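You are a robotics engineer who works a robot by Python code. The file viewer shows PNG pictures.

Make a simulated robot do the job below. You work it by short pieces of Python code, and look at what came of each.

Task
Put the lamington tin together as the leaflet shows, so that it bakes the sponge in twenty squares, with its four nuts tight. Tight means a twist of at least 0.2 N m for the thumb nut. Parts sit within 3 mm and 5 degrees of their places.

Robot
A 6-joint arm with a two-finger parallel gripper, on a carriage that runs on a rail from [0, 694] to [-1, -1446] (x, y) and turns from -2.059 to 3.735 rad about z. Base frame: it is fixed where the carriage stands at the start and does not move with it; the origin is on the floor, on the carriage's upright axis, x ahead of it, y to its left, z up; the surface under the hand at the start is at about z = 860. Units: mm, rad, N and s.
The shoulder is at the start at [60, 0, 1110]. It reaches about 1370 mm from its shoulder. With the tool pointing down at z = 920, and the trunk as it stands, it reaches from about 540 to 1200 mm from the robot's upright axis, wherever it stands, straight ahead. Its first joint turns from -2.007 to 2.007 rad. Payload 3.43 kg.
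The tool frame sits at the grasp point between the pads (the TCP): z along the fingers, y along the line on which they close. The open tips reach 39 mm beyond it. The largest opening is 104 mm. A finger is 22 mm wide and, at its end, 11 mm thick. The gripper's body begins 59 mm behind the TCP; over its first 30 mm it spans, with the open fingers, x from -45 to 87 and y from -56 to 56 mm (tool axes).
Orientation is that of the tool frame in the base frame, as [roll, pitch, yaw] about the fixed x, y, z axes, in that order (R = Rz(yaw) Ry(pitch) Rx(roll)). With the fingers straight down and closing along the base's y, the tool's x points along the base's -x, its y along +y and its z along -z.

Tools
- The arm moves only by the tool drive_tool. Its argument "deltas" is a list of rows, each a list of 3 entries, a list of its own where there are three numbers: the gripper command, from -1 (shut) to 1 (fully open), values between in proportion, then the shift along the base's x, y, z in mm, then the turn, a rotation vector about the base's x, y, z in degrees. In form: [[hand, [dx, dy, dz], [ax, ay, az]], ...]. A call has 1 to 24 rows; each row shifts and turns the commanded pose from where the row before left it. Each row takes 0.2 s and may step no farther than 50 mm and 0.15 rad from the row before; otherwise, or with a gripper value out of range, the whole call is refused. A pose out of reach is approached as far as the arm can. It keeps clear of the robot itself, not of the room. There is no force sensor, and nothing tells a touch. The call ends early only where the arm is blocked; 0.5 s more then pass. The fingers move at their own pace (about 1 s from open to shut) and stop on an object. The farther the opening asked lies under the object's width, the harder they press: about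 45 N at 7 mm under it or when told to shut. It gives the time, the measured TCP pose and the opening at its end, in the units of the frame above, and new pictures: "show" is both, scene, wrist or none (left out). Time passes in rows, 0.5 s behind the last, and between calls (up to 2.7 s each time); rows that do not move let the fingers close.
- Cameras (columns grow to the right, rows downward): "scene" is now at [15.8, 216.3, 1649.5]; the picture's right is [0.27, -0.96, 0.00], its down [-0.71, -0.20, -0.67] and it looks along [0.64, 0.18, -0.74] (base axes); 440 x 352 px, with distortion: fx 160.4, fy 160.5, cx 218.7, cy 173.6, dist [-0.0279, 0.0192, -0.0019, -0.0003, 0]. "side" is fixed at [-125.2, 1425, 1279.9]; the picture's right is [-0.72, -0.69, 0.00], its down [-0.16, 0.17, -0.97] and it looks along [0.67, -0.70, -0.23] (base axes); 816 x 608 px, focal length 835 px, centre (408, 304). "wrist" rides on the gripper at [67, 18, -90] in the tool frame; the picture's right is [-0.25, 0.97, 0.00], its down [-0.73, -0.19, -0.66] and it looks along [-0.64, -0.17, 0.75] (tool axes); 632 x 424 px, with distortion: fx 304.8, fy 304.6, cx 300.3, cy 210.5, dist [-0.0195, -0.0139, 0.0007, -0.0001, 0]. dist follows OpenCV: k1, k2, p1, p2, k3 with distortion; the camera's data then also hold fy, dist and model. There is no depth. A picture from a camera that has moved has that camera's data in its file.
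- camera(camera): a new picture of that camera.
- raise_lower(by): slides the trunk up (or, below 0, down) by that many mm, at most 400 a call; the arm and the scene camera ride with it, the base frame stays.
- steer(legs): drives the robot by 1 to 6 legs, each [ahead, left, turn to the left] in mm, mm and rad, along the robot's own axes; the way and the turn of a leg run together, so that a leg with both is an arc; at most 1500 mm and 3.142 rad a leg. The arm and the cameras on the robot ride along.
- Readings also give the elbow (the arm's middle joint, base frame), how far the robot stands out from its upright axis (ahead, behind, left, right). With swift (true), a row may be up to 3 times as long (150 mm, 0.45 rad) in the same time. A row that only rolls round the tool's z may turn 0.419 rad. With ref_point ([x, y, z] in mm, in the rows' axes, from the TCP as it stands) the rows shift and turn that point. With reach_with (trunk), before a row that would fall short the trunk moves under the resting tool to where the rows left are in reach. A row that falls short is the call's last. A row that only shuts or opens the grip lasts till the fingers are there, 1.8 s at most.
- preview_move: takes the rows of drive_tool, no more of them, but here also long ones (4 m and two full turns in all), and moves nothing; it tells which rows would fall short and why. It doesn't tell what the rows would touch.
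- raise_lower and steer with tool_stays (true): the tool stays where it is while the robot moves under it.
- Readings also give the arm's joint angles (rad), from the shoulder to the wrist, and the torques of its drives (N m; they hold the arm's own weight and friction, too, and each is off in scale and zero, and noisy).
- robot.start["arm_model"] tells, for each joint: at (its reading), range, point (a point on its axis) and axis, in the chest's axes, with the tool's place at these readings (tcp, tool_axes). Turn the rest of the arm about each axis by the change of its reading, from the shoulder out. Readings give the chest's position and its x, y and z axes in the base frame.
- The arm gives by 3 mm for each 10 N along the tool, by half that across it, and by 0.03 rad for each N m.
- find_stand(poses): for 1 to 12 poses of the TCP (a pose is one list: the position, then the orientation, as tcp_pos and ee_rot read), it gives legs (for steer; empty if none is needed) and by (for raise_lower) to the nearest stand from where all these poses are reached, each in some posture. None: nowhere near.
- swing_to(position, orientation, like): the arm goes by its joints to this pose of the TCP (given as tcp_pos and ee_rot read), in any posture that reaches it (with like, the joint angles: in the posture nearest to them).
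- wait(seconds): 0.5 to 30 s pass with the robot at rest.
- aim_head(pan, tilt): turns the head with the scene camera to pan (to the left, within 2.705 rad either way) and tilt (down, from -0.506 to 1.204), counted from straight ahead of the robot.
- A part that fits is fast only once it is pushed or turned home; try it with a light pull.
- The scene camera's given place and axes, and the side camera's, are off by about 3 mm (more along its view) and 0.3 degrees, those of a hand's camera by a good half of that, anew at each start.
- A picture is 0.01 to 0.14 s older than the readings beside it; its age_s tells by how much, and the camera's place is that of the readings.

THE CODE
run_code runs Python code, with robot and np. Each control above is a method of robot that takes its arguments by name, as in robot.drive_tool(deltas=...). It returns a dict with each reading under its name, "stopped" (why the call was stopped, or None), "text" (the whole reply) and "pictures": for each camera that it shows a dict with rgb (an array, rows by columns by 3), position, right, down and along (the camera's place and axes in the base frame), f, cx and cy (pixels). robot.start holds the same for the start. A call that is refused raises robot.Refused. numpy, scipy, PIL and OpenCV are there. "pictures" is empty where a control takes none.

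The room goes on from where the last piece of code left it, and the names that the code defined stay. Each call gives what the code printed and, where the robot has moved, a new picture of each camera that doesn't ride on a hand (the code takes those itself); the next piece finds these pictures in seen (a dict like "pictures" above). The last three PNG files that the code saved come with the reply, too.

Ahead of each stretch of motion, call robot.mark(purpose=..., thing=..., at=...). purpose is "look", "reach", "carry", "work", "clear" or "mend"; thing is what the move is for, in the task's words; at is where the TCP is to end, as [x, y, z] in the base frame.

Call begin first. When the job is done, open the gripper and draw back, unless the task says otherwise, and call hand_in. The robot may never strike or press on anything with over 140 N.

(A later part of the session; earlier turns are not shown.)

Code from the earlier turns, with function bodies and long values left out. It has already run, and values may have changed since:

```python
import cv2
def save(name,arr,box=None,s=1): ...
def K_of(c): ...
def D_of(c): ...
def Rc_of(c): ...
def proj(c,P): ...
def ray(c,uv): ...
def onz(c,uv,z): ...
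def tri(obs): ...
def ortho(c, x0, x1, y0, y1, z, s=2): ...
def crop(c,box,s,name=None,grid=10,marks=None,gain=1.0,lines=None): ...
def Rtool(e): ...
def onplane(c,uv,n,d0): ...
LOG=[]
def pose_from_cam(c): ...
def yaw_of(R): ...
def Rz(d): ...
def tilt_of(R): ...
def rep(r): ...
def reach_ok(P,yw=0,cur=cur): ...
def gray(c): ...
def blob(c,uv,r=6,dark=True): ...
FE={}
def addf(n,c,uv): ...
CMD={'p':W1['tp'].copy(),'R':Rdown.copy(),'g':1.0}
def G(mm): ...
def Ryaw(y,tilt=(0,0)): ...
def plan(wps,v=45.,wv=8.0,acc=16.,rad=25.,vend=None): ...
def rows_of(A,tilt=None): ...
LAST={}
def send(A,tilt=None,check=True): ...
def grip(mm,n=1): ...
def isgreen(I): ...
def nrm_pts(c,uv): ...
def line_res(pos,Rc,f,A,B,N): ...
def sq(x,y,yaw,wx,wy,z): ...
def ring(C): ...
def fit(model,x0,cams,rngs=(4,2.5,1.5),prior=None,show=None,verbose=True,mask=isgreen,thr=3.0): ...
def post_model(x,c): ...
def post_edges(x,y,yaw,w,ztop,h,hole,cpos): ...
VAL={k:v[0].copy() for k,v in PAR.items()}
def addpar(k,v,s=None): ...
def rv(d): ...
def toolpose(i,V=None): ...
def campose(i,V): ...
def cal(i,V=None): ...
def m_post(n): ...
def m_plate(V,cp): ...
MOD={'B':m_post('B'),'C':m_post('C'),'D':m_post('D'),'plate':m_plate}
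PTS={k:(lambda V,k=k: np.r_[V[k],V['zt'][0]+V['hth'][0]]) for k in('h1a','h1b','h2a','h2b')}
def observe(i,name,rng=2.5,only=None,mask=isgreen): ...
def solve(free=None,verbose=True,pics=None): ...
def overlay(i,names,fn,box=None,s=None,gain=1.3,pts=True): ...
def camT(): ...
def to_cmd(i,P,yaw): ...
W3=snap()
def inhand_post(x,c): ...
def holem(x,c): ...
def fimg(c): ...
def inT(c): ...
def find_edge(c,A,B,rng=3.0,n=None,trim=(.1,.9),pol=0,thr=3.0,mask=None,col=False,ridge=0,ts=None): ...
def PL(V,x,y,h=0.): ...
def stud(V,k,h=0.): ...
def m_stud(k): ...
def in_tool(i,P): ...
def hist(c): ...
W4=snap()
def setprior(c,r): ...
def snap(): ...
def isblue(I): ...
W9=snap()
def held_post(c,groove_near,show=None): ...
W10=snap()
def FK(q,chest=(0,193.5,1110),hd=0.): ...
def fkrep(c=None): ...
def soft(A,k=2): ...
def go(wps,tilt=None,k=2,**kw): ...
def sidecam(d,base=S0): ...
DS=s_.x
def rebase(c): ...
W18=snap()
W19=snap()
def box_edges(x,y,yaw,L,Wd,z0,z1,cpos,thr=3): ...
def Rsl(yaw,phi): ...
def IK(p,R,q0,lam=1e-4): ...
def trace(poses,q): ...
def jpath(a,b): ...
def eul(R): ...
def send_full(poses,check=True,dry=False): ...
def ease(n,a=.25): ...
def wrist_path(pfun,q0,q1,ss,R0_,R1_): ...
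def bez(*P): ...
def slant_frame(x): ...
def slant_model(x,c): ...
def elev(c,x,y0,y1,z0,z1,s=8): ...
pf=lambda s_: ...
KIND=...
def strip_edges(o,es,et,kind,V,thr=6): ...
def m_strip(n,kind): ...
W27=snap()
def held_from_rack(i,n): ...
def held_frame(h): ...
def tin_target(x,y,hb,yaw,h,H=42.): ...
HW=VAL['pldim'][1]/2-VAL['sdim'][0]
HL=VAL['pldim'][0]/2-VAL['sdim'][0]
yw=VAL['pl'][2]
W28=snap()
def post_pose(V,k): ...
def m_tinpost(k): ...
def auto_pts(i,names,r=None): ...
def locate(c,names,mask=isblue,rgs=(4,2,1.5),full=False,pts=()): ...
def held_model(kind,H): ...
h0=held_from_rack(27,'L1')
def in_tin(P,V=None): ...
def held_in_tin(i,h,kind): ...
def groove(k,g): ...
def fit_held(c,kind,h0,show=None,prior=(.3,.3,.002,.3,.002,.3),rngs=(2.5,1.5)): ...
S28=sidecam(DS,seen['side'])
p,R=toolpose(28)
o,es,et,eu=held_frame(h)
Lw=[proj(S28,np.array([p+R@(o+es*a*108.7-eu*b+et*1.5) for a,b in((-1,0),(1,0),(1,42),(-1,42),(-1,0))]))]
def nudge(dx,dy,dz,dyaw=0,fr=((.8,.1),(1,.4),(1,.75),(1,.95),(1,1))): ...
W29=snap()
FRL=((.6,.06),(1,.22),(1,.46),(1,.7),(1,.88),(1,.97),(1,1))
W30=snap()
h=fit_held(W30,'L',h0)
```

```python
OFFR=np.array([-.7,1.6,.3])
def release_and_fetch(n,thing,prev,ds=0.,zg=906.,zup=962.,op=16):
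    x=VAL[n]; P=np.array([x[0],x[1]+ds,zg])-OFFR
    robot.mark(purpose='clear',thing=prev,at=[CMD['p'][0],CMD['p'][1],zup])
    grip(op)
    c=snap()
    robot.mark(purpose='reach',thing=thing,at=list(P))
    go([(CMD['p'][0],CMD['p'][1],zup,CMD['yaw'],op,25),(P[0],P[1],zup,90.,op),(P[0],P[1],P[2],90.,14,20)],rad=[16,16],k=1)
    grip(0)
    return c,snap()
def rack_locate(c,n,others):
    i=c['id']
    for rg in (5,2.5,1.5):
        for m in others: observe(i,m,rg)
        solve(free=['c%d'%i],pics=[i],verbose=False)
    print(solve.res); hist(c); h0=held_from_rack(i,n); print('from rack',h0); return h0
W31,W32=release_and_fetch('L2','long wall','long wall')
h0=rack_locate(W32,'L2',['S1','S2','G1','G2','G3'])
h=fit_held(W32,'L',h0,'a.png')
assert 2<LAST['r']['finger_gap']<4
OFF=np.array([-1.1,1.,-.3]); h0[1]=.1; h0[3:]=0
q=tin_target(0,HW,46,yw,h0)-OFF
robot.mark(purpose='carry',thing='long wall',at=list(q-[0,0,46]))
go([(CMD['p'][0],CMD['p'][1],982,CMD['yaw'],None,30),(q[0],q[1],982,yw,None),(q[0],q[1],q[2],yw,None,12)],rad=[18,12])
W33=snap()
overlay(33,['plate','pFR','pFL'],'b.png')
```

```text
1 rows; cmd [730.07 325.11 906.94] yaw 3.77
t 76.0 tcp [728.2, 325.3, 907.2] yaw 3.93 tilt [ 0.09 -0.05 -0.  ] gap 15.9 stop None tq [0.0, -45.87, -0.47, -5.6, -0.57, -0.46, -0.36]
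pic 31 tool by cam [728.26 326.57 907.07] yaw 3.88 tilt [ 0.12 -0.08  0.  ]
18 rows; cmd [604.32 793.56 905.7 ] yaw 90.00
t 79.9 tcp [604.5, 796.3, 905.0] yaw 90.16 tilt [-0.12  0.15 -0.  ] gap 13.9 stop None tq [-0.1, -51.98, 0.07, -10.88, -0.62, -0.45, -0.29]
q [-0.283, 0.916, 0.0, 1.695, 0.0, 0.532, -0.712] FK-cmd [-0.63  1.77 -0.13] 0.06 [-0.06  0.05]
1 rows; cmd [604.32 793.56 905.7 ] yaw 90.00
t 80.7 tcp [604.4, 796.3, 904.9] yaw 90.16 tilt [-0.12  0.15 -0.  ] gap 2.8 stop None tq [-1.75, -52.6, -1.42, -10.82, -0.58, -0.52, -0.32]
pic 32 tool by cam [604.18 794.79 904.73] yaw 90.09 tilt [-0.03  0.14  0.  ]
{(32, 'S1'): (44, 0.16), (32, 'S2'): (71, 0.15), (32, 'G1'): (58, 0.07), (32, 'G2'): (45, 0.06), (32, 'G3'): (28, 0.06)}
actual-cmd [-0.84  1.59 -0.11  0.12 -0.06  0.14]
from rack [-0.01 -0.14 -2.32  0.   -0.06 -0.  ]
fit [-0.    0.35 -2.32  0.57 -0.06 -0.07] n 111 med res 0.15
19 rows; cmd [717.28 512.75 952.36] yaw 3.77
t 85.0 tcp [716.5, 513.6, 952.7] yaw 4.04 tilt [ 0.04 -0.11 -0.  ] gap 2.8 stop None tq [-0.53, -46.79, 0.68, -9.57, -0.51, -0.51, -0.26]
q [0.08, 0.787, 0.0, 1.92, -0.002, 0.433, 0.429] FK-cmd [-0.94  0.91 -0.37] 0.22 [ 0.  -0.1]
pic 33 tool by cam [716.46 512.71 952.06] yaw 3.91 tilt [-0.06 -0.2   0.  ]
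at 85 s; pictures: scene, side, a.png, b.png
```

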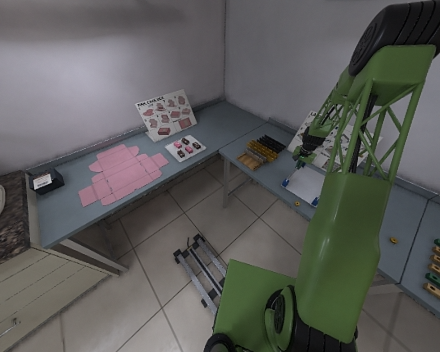

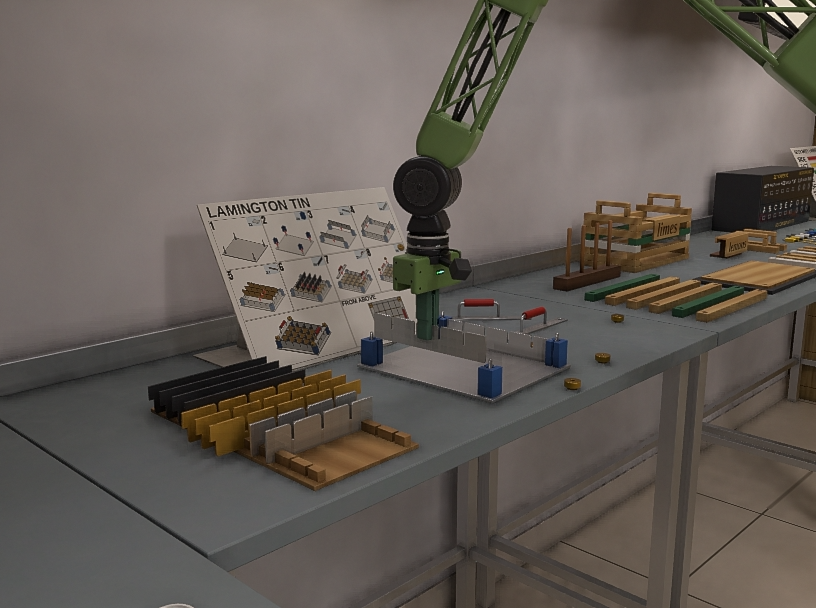

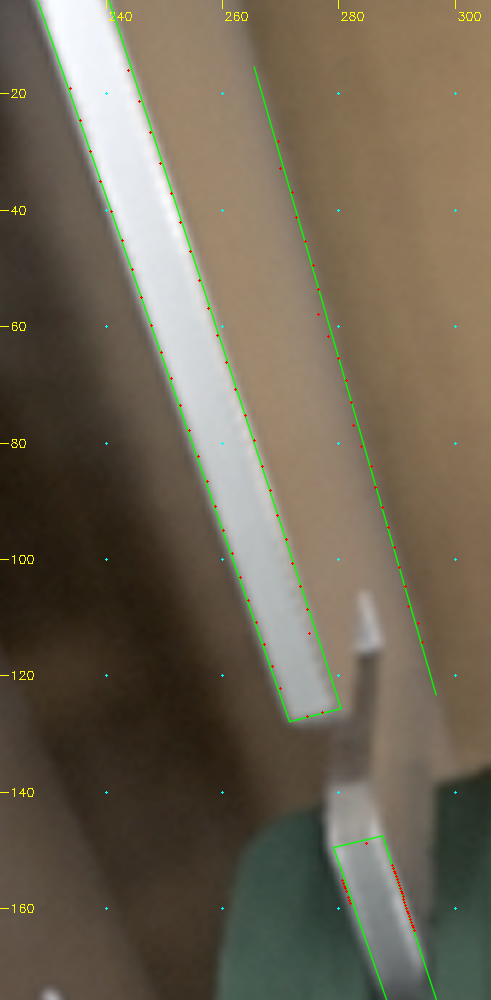

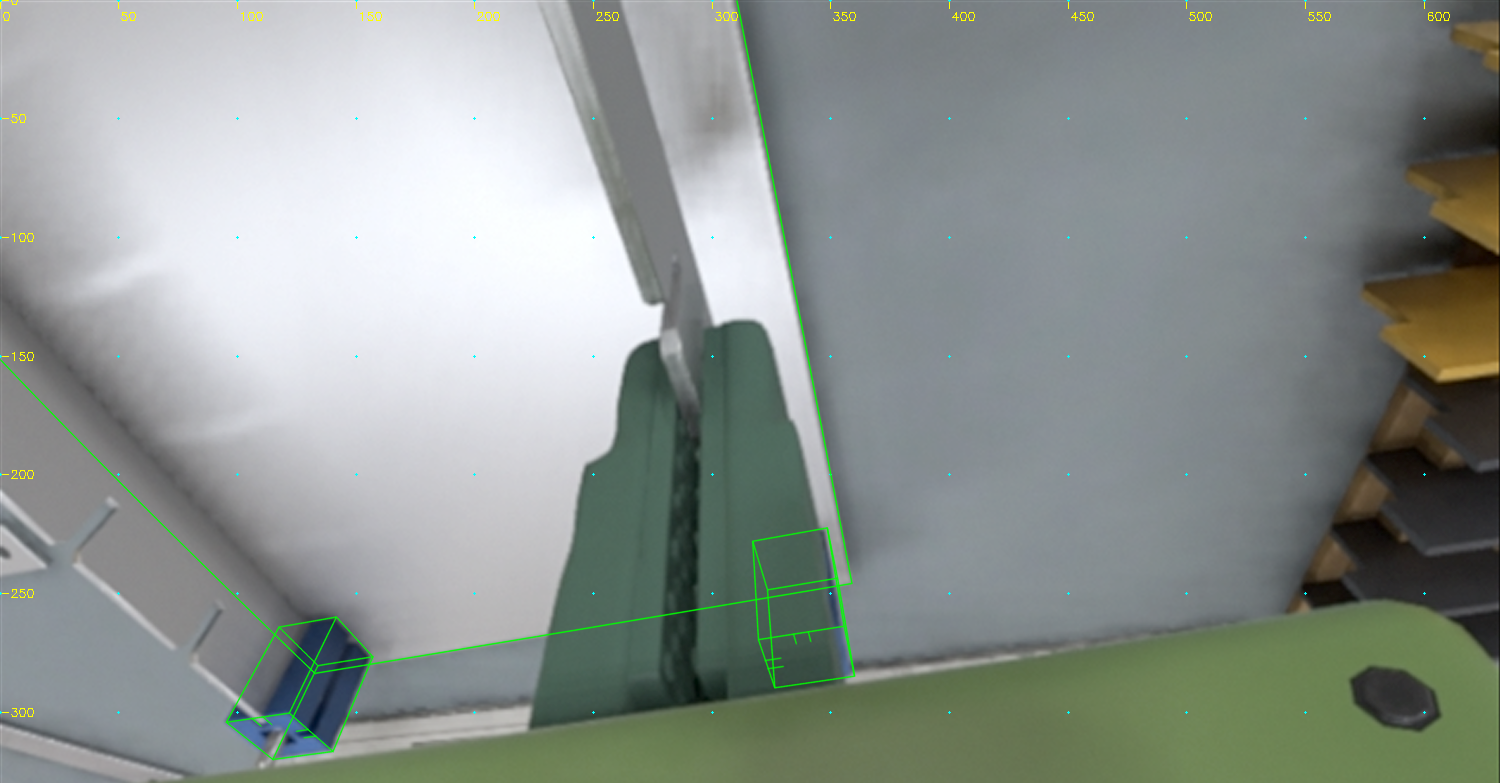

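```python
def locate2(c,spec,pts=(),rgs=(4,2,1.5)):
    i=c['id']
    for rg in rgs:
        for n in spec:
            n,only=(n,None) if isinstance(n,str) else n
            observe(i,n,rg,only=only,mask=isblue if n=='plate' else isgreen)
        if pts: auto_pts(i,pts)
        solve(free=['c%d'%i],verbose=False,pics=[i])
    print({k[1]:v for k,v in solve.res.items() if k[0]==i},'sd',solve.sd['c%d'%i]); hist(c)
locate2(W33,[('plate',[1,2]),'pFR','G2','G3'])
h=fit_held(W33,'L',h0,'a.png'); print(held_in_tin(33,h,'L')); print(held_in_tin(33,h0,'L'))
print(groove('NL',0),groove('FL',180))
observe(16,'pNL',2,only=[0,1,3,6,9,10]); solve(free=['c16','pNL'],pics=[16]); print(groove('NL',0))
```

```text
{'plate': (52, 0.2), 'pFR': (75, 0.07), 'G3': (7, 0.09)} sd [0.1  0.14 0.12 0.03 0.05 0.03]
actual-cmd [-0.55  1.1  -0.1   0.15 -0.02 -0.17]
fit [-0.31  0.22 -2.32  0.09 -0.   -0.14] n 103 med res 0.17
[[-107.8    93.75   45.88]
 [ 109.77   94.73   46.53]]
[[-108.11   93.94   45.88]
 [ 109.46   94.41   46.53]]
[-106.77   94.13    0.  ] [107.17  94.21   0.  ]
c16 [-1.18  0.08  1.08 -0.05  0.01 -0.08] +- [0.13 0.11 0.16 0.05 0.05 0.05]
pNL [ 0.32 -0.07 -0.43] +- [0.13 0.14 0.35]
[-106.44   93.98    0.  ]
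at 85 s; pictures: a.png
```

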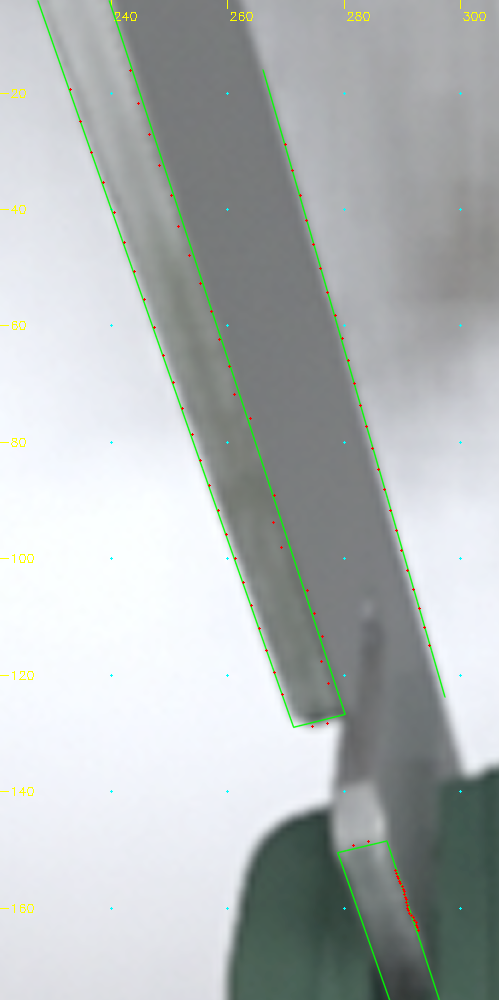

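```python
def entered(c,h,kind,expect,spec,pts=()):
    locate2(c,spec,pts); hh=fit_held(c,kind,h); e=held_in_tin(c['id'],h,kind); print(e,'expected height',expect); return e,hh
nudge(-.7,-.1,-9,dyaw=-.08)
W34=snap(); e,hh=entered(W34,h0,'L',37.2,[('plate',[1,2]),'pFR','G2','G3'])
if abs(e[:,2].mean()-37.2)<1.3 and abs(e[0,2]-e[1,2])<1.8 and abs(hh[1]-h[1])<.3:
    nudge(.0-e[:,0].mean(),94.1-e[:,1].mean(),-e[:,2].mean()-.6,fr=FRL)
    W35=snap(); e,hh=entered(W35,h0,'L',0,[('plate',[1,2]),'pFR','G2','G3'])
    overlay(35,['plate','pFR'],'a.png')
```

```text
5 rows; cmd [716.59 512.6  943.36] yaw 3.69
t 86.2 tcp [716.1, 514.5, 943.3] yaw 4.04 tilt [ 0.04 -0.11 -0.  ] gap 2.8 stop None tq [-0.27, -47.47, -2.3, -10.51, -0.26, -0.3, -0.49]
q [0.08, 0.796, 0.0, 1.923, -0.003, 0.419, 0.431] FK-cmd [-0.46  0.84  1.12] 0.24 [ 0.04 -0.21]
pic 34 tool by cam [715.4  513.26 943.97] yaw 4.15 tilt [-0.08 -0.13 -0.  ]
{'plate': (52, 0.19), 'pFR': (56, 0.09), 'G3': (2, 0.15)} sd [0.23 0.14 0.11 0.03 0.05 0.05]
actual-cmd [-1.13  1.21  0.66  0.33 -0.07 -0.15]
fit [-0.31  0.18 -2.32  0.06 -0.   -0.08] n 102 med res 0.18
[[-109.4    93.77   37.68]
 [ 108.17   94.62   38.25]] expected height 37.2
7 rows; cmd [717.21 512.55 904.8 ] yaw 3.69
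t 87.8 tcp [716.2, 514.4, 906.3] yaw 4.04 tilt [0.03 0.   0.  ] gap 2.8 stop None tq [-1.19, -48.2, -1.84, -7.8, -0.63, -0.69, -0.19]
q [0.08, 0.846, 0.0, 1.923, 0.0, 0.372, 0.428] FK-cmd [-0.45  1.53  1.81] 0.25 [ 0.02 -0.03]
pic 35 tool by cam [716.4  513.95 905.76] yaw 3.97 tilt [-0.02  0.04  0.  ]
{'plate': (34, 0.35), 'pFR': (13, 0.07)} sd [0.29 0.11 0.23 0.06 0.06 0.05]
actual-cmd [-0.76  1.48  1.41  0.31 -0.    0.01]
fit [-0.32  0.22 -2.32  0.58 -0.   -0.2 ] n 101 med res 0.30
[[-108.5    94.02    0.17]
 [ 109.07   94.78    0.13]] expected height 0
at 88 s; pictures: scene, side, a.png
```

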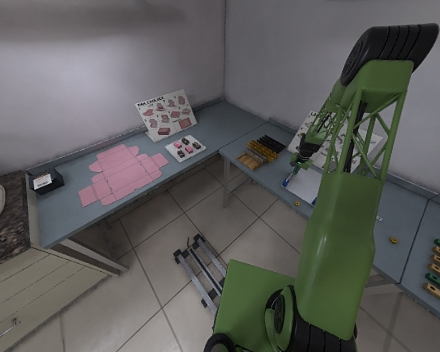

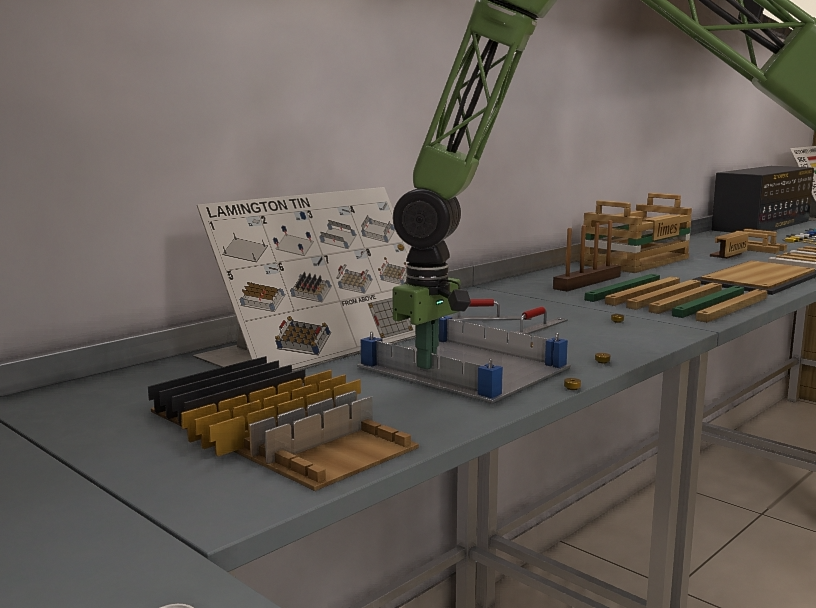

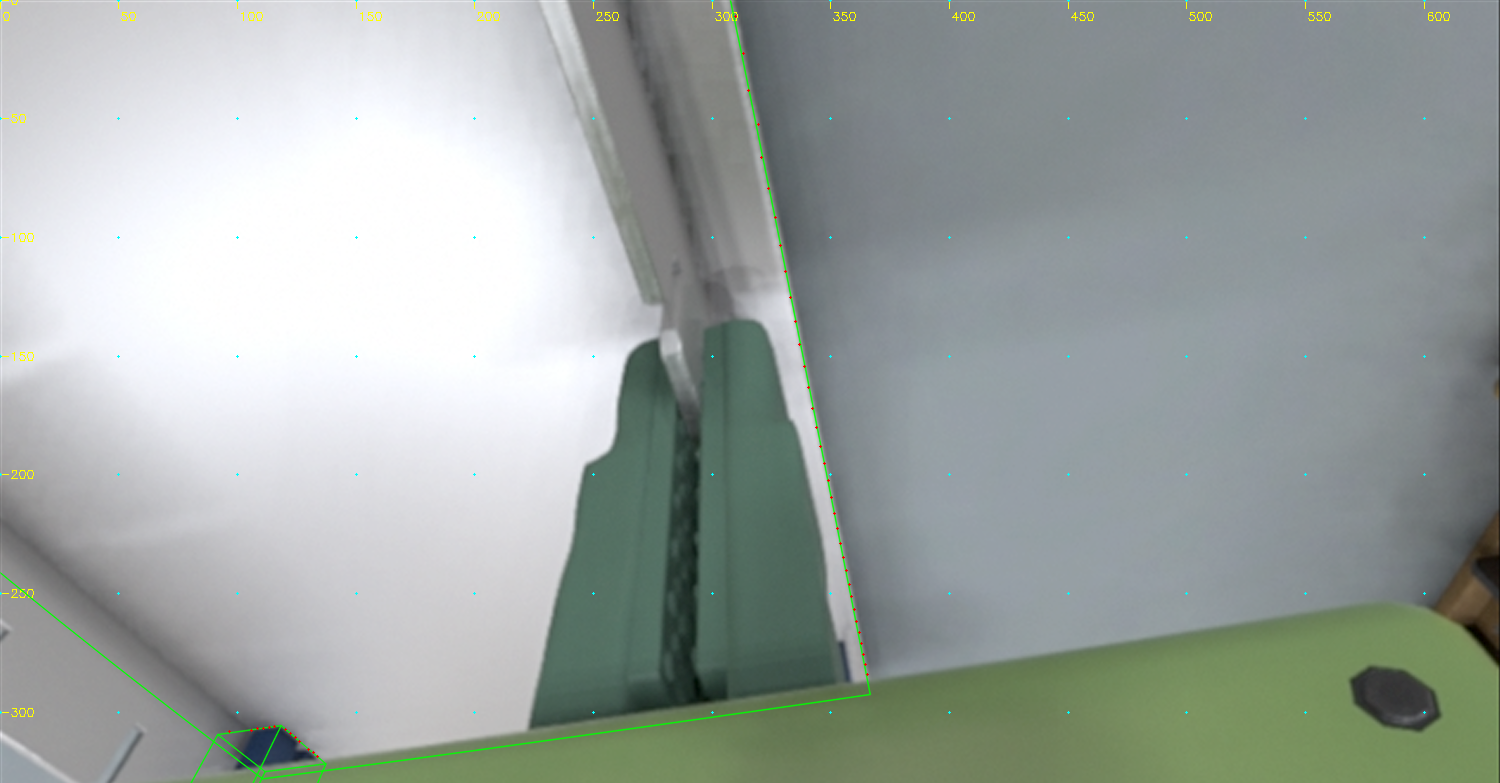

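```python
def m_tinstrip(n,kind,x0,y0,ang,H=None):
    addpar(n,[0,0,0.],[1.,.6,.3])
    def f(V,cp):
        d=V[n]; a=V['pl'][2]+ang+d[2]; es=np.array([np.cos(np.radians(a)),np.sin(np.radians(a)),0]); et=np.array([-es[1],es[0],0])
        o=PL(V,x0,y0,H or KIND[kind]['H'])+es*d[0]+et*d[1]
        return [(e[0],e[1],{**e[2],'pol':0}) for e in strip_edges(o,es,et,kind,V,thr=6 if kind!='K' else 4)]
    MOD[n]=f
m_tinstrip('wR','L',0,-94,0); m_tinstrip('wL','L',0,94,0); m_tinstrip('wF','S',117.5,0,90); m_tinstrip('wN','S',-117.5,0,90)
W36,W37=release_and_fetch('S1','short wall','long wall')
h0=rack_locate(W37,'S1',['S2','G1','G2','G3'])
h=fit_held(W37,'S',h0)
assert 2<LAST['r']['finger_gap']<4
OFF=np.array([-.8,1.2,0]); h0[1]=.1; h0[3:]=0
q=tin_target(HL,0,46,yw+90,h0)-OFF
robot.mark(purpose='carry',thing='short wall',at=list(q-[0,0,46]))
go([(CMD['p'][0],CMD['p'][1],980,CMD['yaw'],None,30),(q[0],q[1],980,yw+90,None),(q[0],q[1],q[2],yw+90,None,12)],rad=[18,12])
W38=snap()
overlay(38,['plate','pFL','pNL','wL'],'b.png')
```

```text
1 rows; cmd [717.21 512.55 904.8 ] yaw 3.69
t 88.3 tcp [716.1, 513.7, 905.5] yaw 3.76 tilt [ 0.03  0.   -0.  ] gap 15.9 stop None tq [-1.4, -48.18, -1.28, -7.45, -0.54, -0.6, -0.14]
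pic 36 tool by cam [717.2  513.33 905.23] yaw 3.61 tilt [-0.07 -0.01 -0.  ]
18 rows; cmd [635.16 793.57 905.7 ] yaw 90.00
t 92.4 tcp [633.7, 795.6, 907.6] yaw 90.22 tilt [-0.17  0.15  0.  ] gap 14.2 stop None tq [-1.88, -52.4, -0.53, -11.46, -0.54, -0.58, -0.01]
q [-0.257, 0.93, 0.0, 1.644, -0.002, 0.571, -0.74] FK-cmd [-2.35  0.7   2.12] 0.27 [-0.19  0.09]
1 rows; cmd [635.16 793.57 905.7 ] yaw 90.00
t 93.1 tcp [634.4, 795.3, 905.5] yaw 90.10 tilt [-0.17 -0.03  0.  ] gap 3.1 stop None tq [-3.79, -52.89, -0.29, -10.09, -0.27, -0.06, -0.47]
pic 37 tool by cam [634.38 793.03 906.32] yaw 90.12 tilt [-0.26 -0.07 -0.  ]
{(37, 'S2'): (43, 0.36), (37, 'G1'): (70, 0.31), (37, 'G2'): (59, 0.06), (37, 'G3'): (46, 0.16)}
actual-cmd [-1.18  0.19  1.22  0.06 -0.26 -0.01]
from rack [-1.41 -0.48 -0.99  0.   -0.26 -0.03]
fit [-1.17  0.33 -0.99  0.71 -0.26 -0.03] n 124 med res 0.22
17 rows; cmd [840.7  425.1  953.39] yaw 93.77
t 96.8 tcp [839.8, 425.0, 953.0] yaw 93.83 tilt [-0.02  0.26  0.  ] gap 2.8 stop None tq [-1.07, -51.58, -0.8, -12.36, -0.45, -0.54, -0.16]
q [0.246, 0.85, 0.0, 1.723, 0.003, 0.572, -1.309] FK-cmd [-0.75 -0.78 -0.06] 0.04 [0.02 0.21]
pic 38 tool by cam [842.29 424.75 953.53] yaw 93.93 tilt [0.13 0.12 0.  ]
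at 97 s; pictures: scene, side, b.png
```

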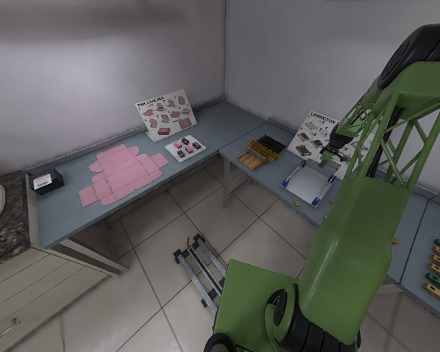

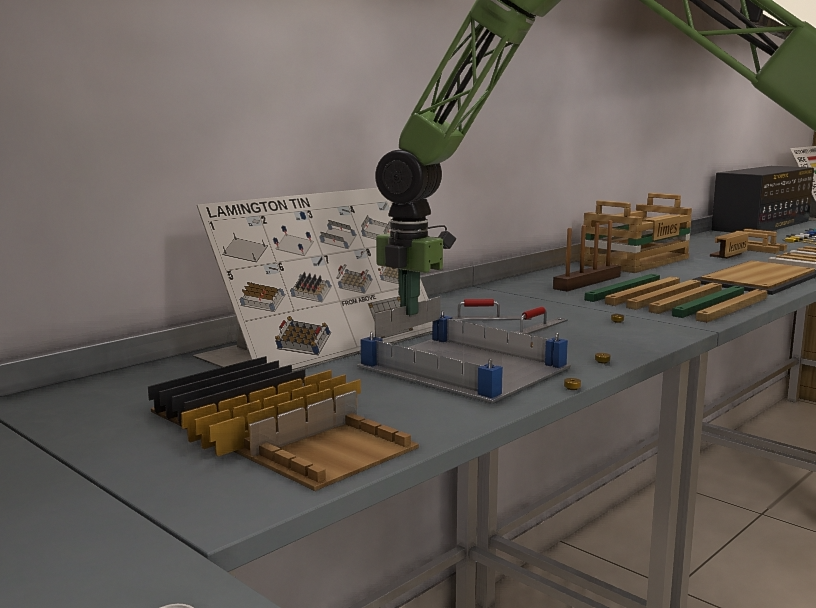

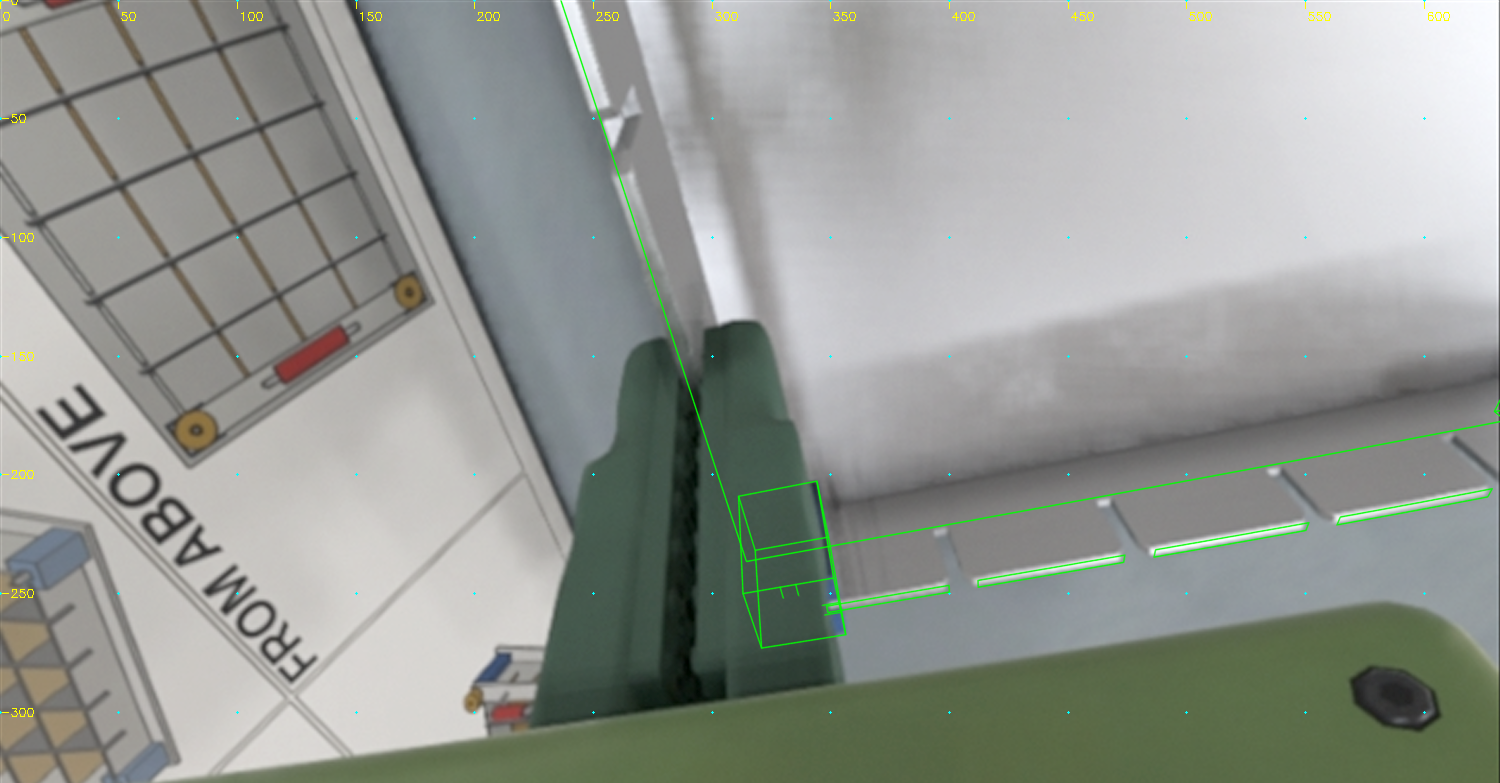

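```python
def yblob(c,uv,r):
    f=fimg(c); Y=np.ascontiguousarray(f[...,0]-f[...,2]); u,v=uv
    for it in range(4):
        U,V=np.meshgrid(np.arange(-r,r+.01,.25),np.arange(-r,r+.01,.25))
        P=cv2.remap(Y,(U+u).astype(np.float32),(V+v).astype(np.float32),cv2.INTER_CUBIC)
        m=U*U+V*V<=r*r; hi=np.percentile(P[m],90); lo=np.median(P[m&(U*U+V*V>(r-1)**2)])
        wgt=np.clip((P-lo)/(hi-lo)*3-1,0,1)*m
        u+=(wgt*U).sum()/wgt.sum(); v+=(wgt*V).sum()/wgt.sum()
    return np.array([u,v])
LF={'iBL':[(0,(587.5,148.5),7),(1,(435.5,178.5),6),(4,(434.5,166),10),(5,(453,200.5),11),(7,(474,230),12),(22,(465,47),10),(38,(172,123),11)],
    'iTL':[(0,(607,189.5),7),(1,(447.5,219),6),(4,(454.5,244),11),(38,(82.5,180.5),14)],
    'iBR':[(0,(530,159.5),6),(1,(382,189.5),6),(22,(581,29.5),10)]}
for n,L in LF.items():
    for i,uv,r_ in L: addf(n,LOG[i],yblob(LOG[i],uv,r_))
    P,res=tri([(cal(i),uv) for i,uv in FE[n].items() if i!=38]); print(n,P,res, proj(cal(38),P)-FE[n].get(38,0))
    addpar(n,P); PTS[n]=lambda V,n=n:V[n]
print(onz(cal(38),[(152,2),(238,220)],861),onz(cal(22),[(117,136),(630,47)],861),onz(cal(4),[(362,157),(630,117)],861))
observe(36,'plate',3,only=[2],mask=isblue); observe(36,'pFR',3); observe(35,'plate',2,only=[2],mask=isblue)
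KEY=[0,1,2,3,4,5,7,10,12,14,15,17,18,19,22,23,25,26,27,28,29,30,31,33,34,36,38]
auto_pts(31,['n3','h1a']); observe(31,'pFL',3); observe(31,'plate',3,only=[0],mask=isblue); observe(30,'plate',3,only=[0],mask=isblue)
for rg in (3,2,1.5):
    observe(38,'wL',rg); observe(36,'wL',rg,only=[4,5,6,8,10,11]); observe(31,'wR',rg,only=[4,5,6,8,10,11])
    for i in (33,34): observe(i,'wR',rg)
    solve(verbose=['he_t','he_r','zt','pl','pldim','sdim','pdim','c38','wL','wR','pFR','pFL','iBL','iTL'] if rg==1.5 else False,pics=KEY)
print({k:v for k,v in solve.res.items() if k[0] in(31,33,36,38) or k[1][0]=='i'}); hist(W38)
h0=held_from_rack(37,'S1'); h0[1]=.1; h0[3:]=0; h=fit_held(W38,'S',h0,'a.png'); print(held_in_tin(38,h,'S')); print(held_in_tin(38,h0,'S'))
print(groove('FR',90),groove('FL',270))
overlay(38,['wL'],'b.png',(330,160,632,280))
```

```text
iBL [914.43 419.43 879.02] [array([-0.03,  0.09]), array([-0.01, -0.01]), array([-0.05,  0.12]), array([0.32, 0.04]), array([-0.18, -0.07]), array([0.  , 0.29])] [-0.17  1.14]
iTL [943.35 419.39 928.87] [array([0.04, 0.08]), array([ 0.02, -0.05]), array([-0.1 , -0.05])] [-0.21  1.59]
iBR [913.79 347.41 879.2 ] [array([-0.06,  0.18]), array([ 0.08, -0.  ]), array([0.  , 0.39])] [101.73 -24.28]
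[[904.19 362.25 861.  ]
 [908.9  514.81 861.  ]] [[910.27 696.22 861.  ]
 [907.19 304.01 861.  ]] [[908.14 370.42 861.  ]
 [909.53 568.43 861.  ]]
he_t [-0.21  1.03 -1.33] +- [0.17 0.14 0.42]
he_r [ 0.08 -0.1  -0.01] +- [0.02 0.02 0.03]
zt [860.11] +- [0.46]
pdim [25.68 41.92 10.07] +- [0.03 0.05 0.04]
pl [722.44 419.82   3.79] +- [0.17 0.12 0.03]
pldim [270.06 223.17   6.16] +- [0.19 0.14 0.17]
sdim [17.46  9.01  5.59] +- [0.04 0.04 0.06]
pFR [ 0.31 -0.06 -0.41] +- [0.09 0.08 0.22]
pFL [ 0.36  0.01 -0.31] +- [0.1  0.08 0.18]
wR [-0.84  0.27  0.33] +- [0.11 0.11 0.06]
wL [ 0.92  0.04 -0.04] +- [0.22 0.11 0.06]
c38 [-1.24  0.42  0.28 -0.06  0.04 -0.07] +- [0.25 0.22 0.19 0.06 0.04 0.04]
iBL [914.42 419.34 878.98] +- [0.26 0.18 0.48]
iTL [943.47 419.35 928.69] +- [0.55 0.32 0.63]
{(33, 'plate'): (52, 0.18), (33, 'pFR'): (75, 0.1), (33, 'G3'): (7, 0.05), (36, 'plate'): (10, 0.5), (36, 'pFR'): (14, 0.13), (31, 'pFL'): (17, 0.1), (31, 'plate'): (29, 0.2), (38, 'wL'): (94, 0.07), (36, 'wL'): (34, 0.29), (31, 'wR'): (33, 0.28), (33, 'wR'): (58, 0.19), (31, 'h1a'): (2, 0.03), (31, 'n3'): (2, 0.05), (0, 'iBL'): (2, 0.04), (1, 'iBL'): (2, 0.01), (4, 'iBL'): (2, 0.07), (5, 'iBL'): (2, 0.03), (7, 'iBL'): (2, 0.02), (22, 'iBL'): (2, 0.11), (38, 'iBL'): (2, 0.05), (0, 'iTL'): (2, 0.04), (1, 'iTL'): (2, 0.04), (4, 'iTL'): (2, 0.04), (38, 'iTL'): (2, 0.01), (0, 'iBR'): (2, 0.13), (1, 'iBR'): (2, 0.09), (22, 'iBR'): (2, 0.07)}
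actual-cmd [0.35 0.07 0.42 0.09 0.07 0.16]
fit [-0.9   0.25 -1.05 -0.87  0.   -0.07] n 51 med res 0.13
[[117.91 -86.98  46.48]
 [117.51  83.9   46.71]]
[[118.6  -86.39  46.47]
 [118.4   84.49  46.71]]
[117.97 -83.39   0.  ] [117.88  83.34   0.  ]
at 97 s; pictures: a.png, b.png
```

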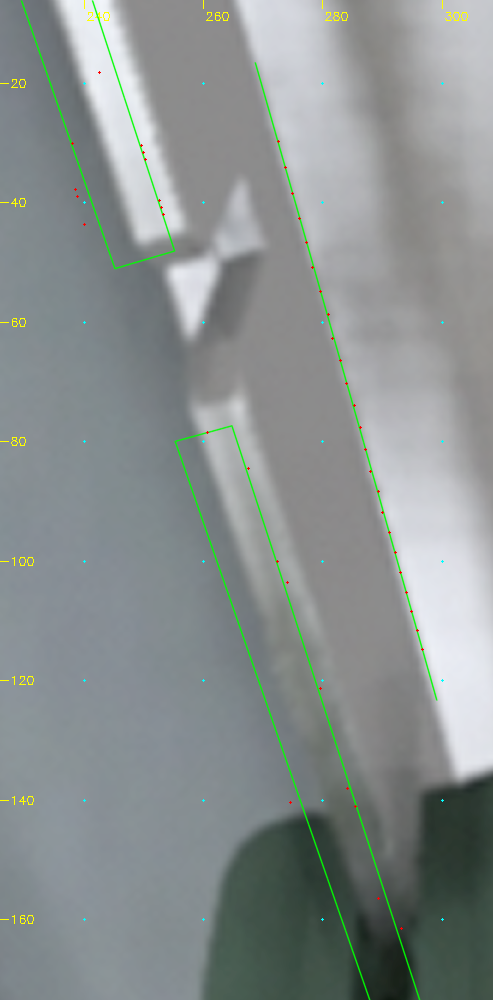

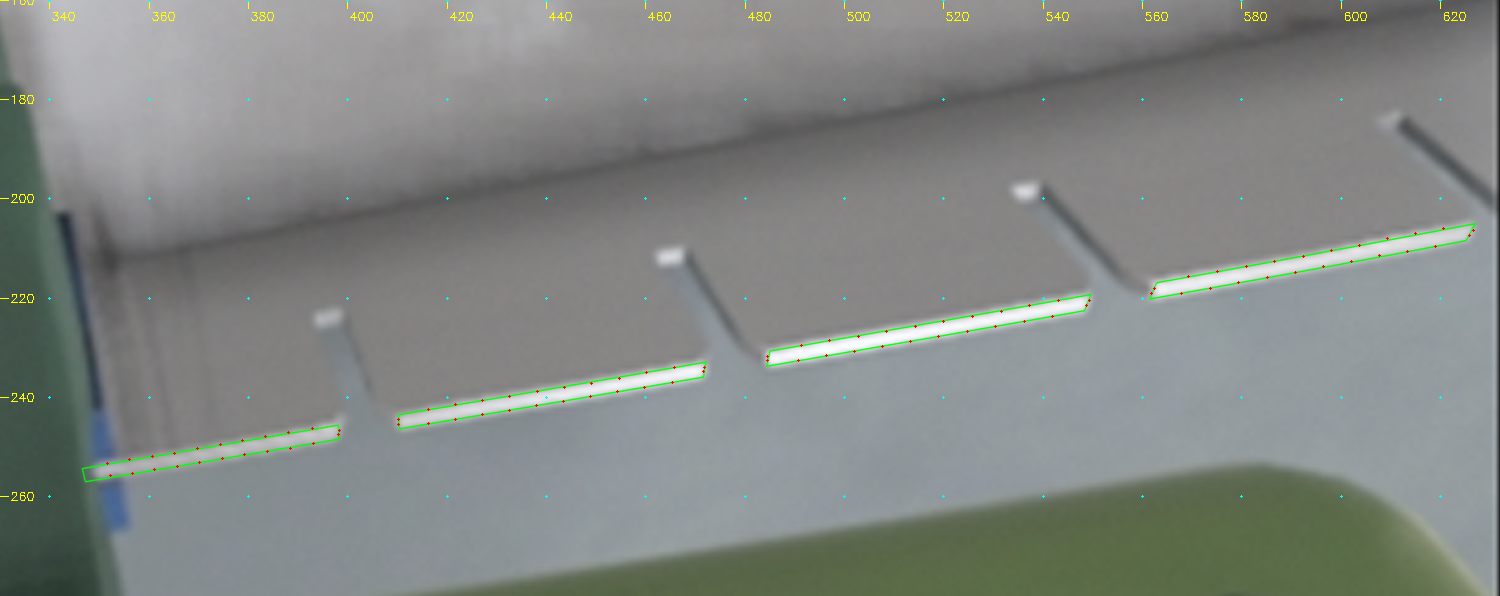

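```python
def held_model2(kind,H):
    base=held_model(kind,H)
    def f(h,c):
        E=base(h,c); o,es,et,eu=held_frame(h); T=VAL['stdim'][6]
        return E
    return f
ct=inT(W38)
print('top edge +y face',onplane(ct,[(257,44.5),(266.5,71.5),(241,5)],[0,1,0],.25+1.45)); print('top edge -y face',onplane(ct,[(249,47),(258,73.5),(235,5)],[0,1,0],.25-1.45)); print('slot bottom',onplane(ct,[(270.5,47.5),(266.5,35.5)],[0,1,0],1.7))
ct=inT(W37); crop(W37,(215,0,320,180),6,'b.png',20,gain=1.3); crop(W38,(215,0,320,180),6,'a.png',20,gain=1.3)
S38=sidecam(DS,seen['side'])
def side_over(S,i,h,kind,fn,box):
    p,R=toolpose(i); o,es,et,eu=held_frame(h); L=VAL['stdim'][2+'LSGK'.index(kind)]/2; H=KIND[kind]['H']
    Lw=[proj(S,np.array([p+R@(o+es*a*L-eu*b+et*1.5) for a,b in((-1,0),(1,0),(1,H),(-1,H),(-1,0))]))]
    crop(S,box,min(1400/(box[2]-box[0]),900/(box[3]-box[1])),fn,10,lines=Lw,gain=1.3)
side_over(S38,38,h0,'S','c.png',(350,280,460,370))
```

```text
top edge +y face [[49.93  1.7   2.88]
 [42.03  1.7   4.22]
 [60.23  1.7  -1.51]]
top edge -y face [[49.45 -1.2   5.39]
 [41.81 -1.2   5.47]
 [60.13 -1.2   5.62]]
slot bottom [[43.6   1.7  26.46]
 [47.71  1.7  25.48]]
at 97 s; pictures: b.png, a.png, c.png
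```

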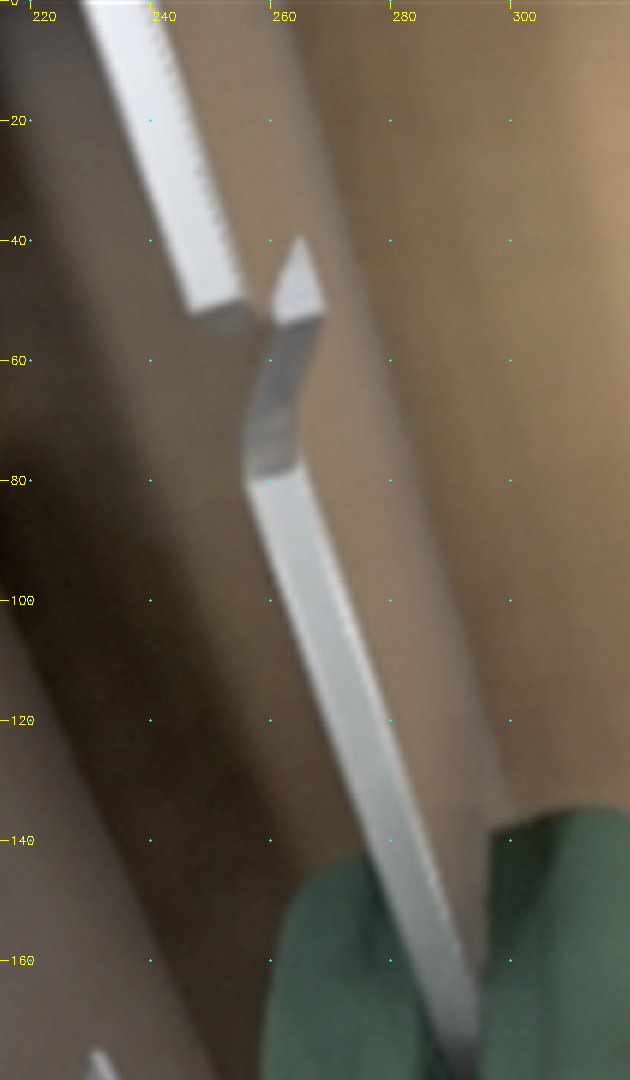

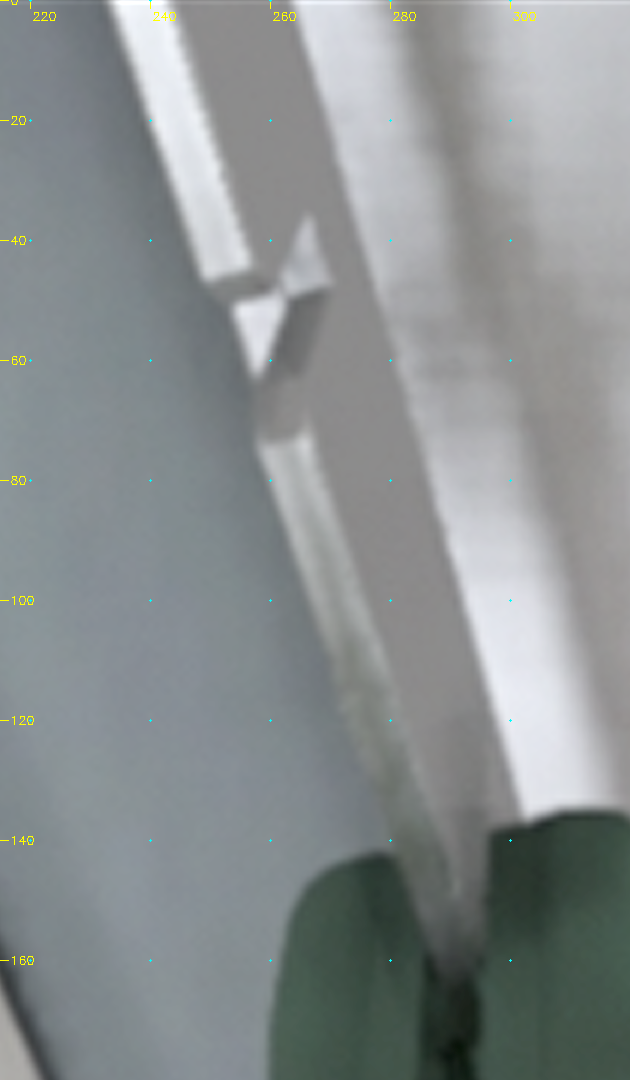

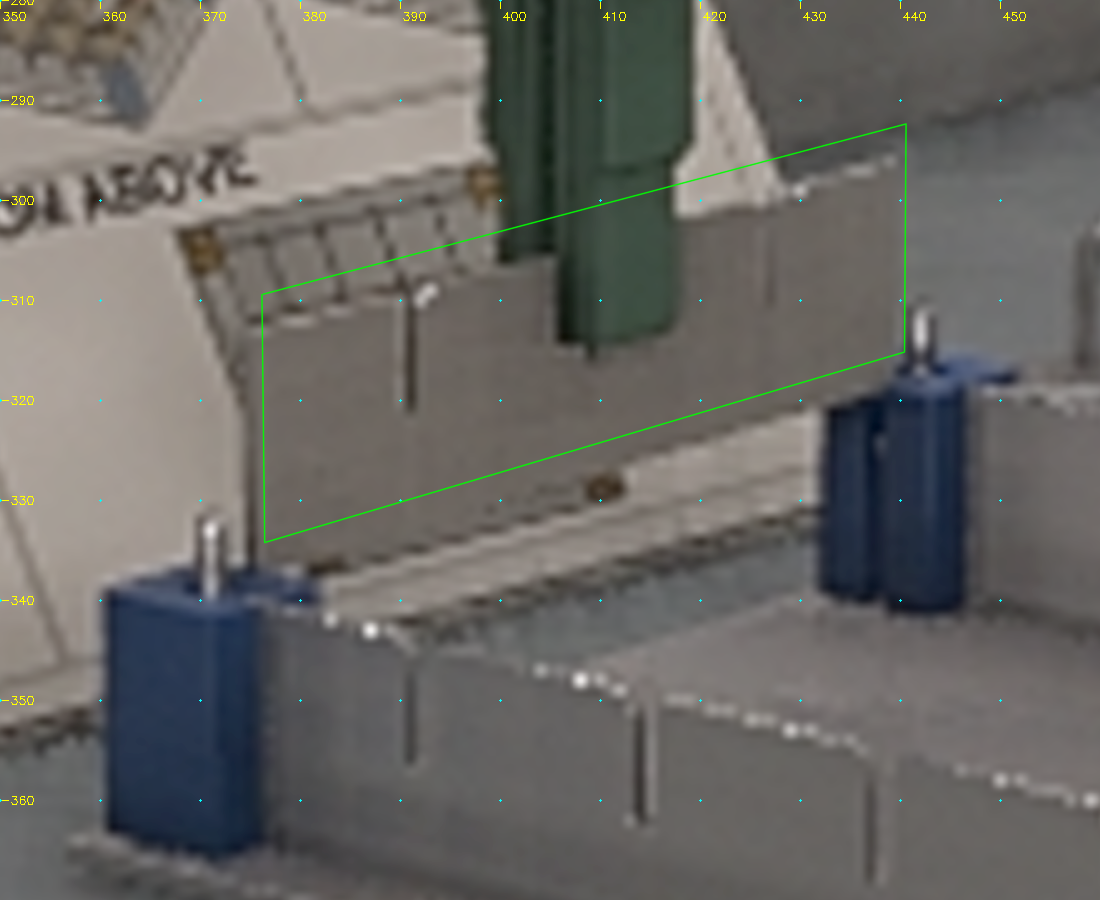

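```python
sv=dict(CMD)
def test(c,wps,**kw):
    CMD.update(p=c['cmd'][:3].copy(),yaw=c['cmd'][3],g=-1.0); A=soft(plan(wps(CMD),**kw),2); CMD.update(sv)
    print(c['id'],[ (i,float(g+1)) for i,g in enumerate(np.clip(A[:,4],-1,1)) if g!=-1],len(A))
test(W3,lambda C:[(C['p'][0],C['p'][1],975,C['yaw'],None),(*W4['tp'][:2],975,3.76,None)],rad=40) if 'cmd' in W3 else None
test(W18,lambda C:[(C['p'][0],C['p'][1],976,C['yaw'],None,35),(*W19['cmd'][:2],974,W19['cmd'][3],None)],rad=18)
for a,b,z in((W27,W28,982),(W32,W33,982),(W37,W38,980)):
    test(a,lambda C:[(C['p'][0],C['p'][1],z,C['yaw'],None,30),(*b['cmd'][:2],z,b['cmd'][3],None),(*b['cmd'][:3],b['cmd'][3],None,12)],rad=[18,12])
test(W9,lambda C:[(C['p'][0],C['p'][1],975,C['yaw'],None),(*W10['cmd'][:2],975,W10['cmd'][3],None)],rad=40)
print(CMD)
```

```text
18 [] 24
27 [] 20
32 [(2, 1.1102230246251565e-16)] 19
37 [] 17
9 [] 15
{'p': array([840.7 , 425.1 , 953.39]), 'R': array([[ 0.07, -1.  ,  0.  ],
       [-1.  , -0.07,  0.  ],
       [ 0.  ,  0.  , -1.  ]]), 'g': -1.0, 'yaw': np.float64(93.76764777143501), 'tilt': array([0., 0.])}
at 97 s; pictures: none, as the robot has not moved
```

```python
def send_rows_round(rows): return [[round(r_[0],4),r_[1],r_[2]] for r_ in rows]
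_ro=rows_of
def rows_of(A,tilt=None):
    rows,p,R,t1=_ro(A,tilt); return send_rows_round(rows),p,R,t1
def fit_slip(c,kind,h0,show=None):
    h1=np.array(h0,float); h1[1]=.27; h1[3]=.3; h1[5]=0
    return fit(held_model(kind,KIND[kind]['H']),h1,[inT(c)],rngs=(3,2,1.5),prior=(5,.002,5,.05,.05,.002),show=show)
print('check at grip',fit_slip(W37,'S',held_from_rack(37,'S1')))
h1=h0.copy(); h1[2]+=5.5
h=fit_slip(W38,'S',h1,'a.png'); print(held_in_tin(38,h,'S')); print(groove('FR',90),groove('FL',270))
side_over(S38,38,h,'S','c.png',(350,280,460,370))
```

```text
fit [-1.39  0.27 -0.48  0.61 -0.27 -0.  ] n 125 med res 0.22
check at grip [-1.39  0.27 -0.48  0.61 -0.27 -0.  ]
fit [-1.21  0.27  4.54  0.19 -0.01 -0.  ] n 119 med res 0.56
[[118.55 -86.65  40.87]
 [118.35  84.23  41.14]]
[117.97 -83.39   0.  ] [117.88  83.34   0.  ]
at 97 s; pictures: a.png, c.png
```

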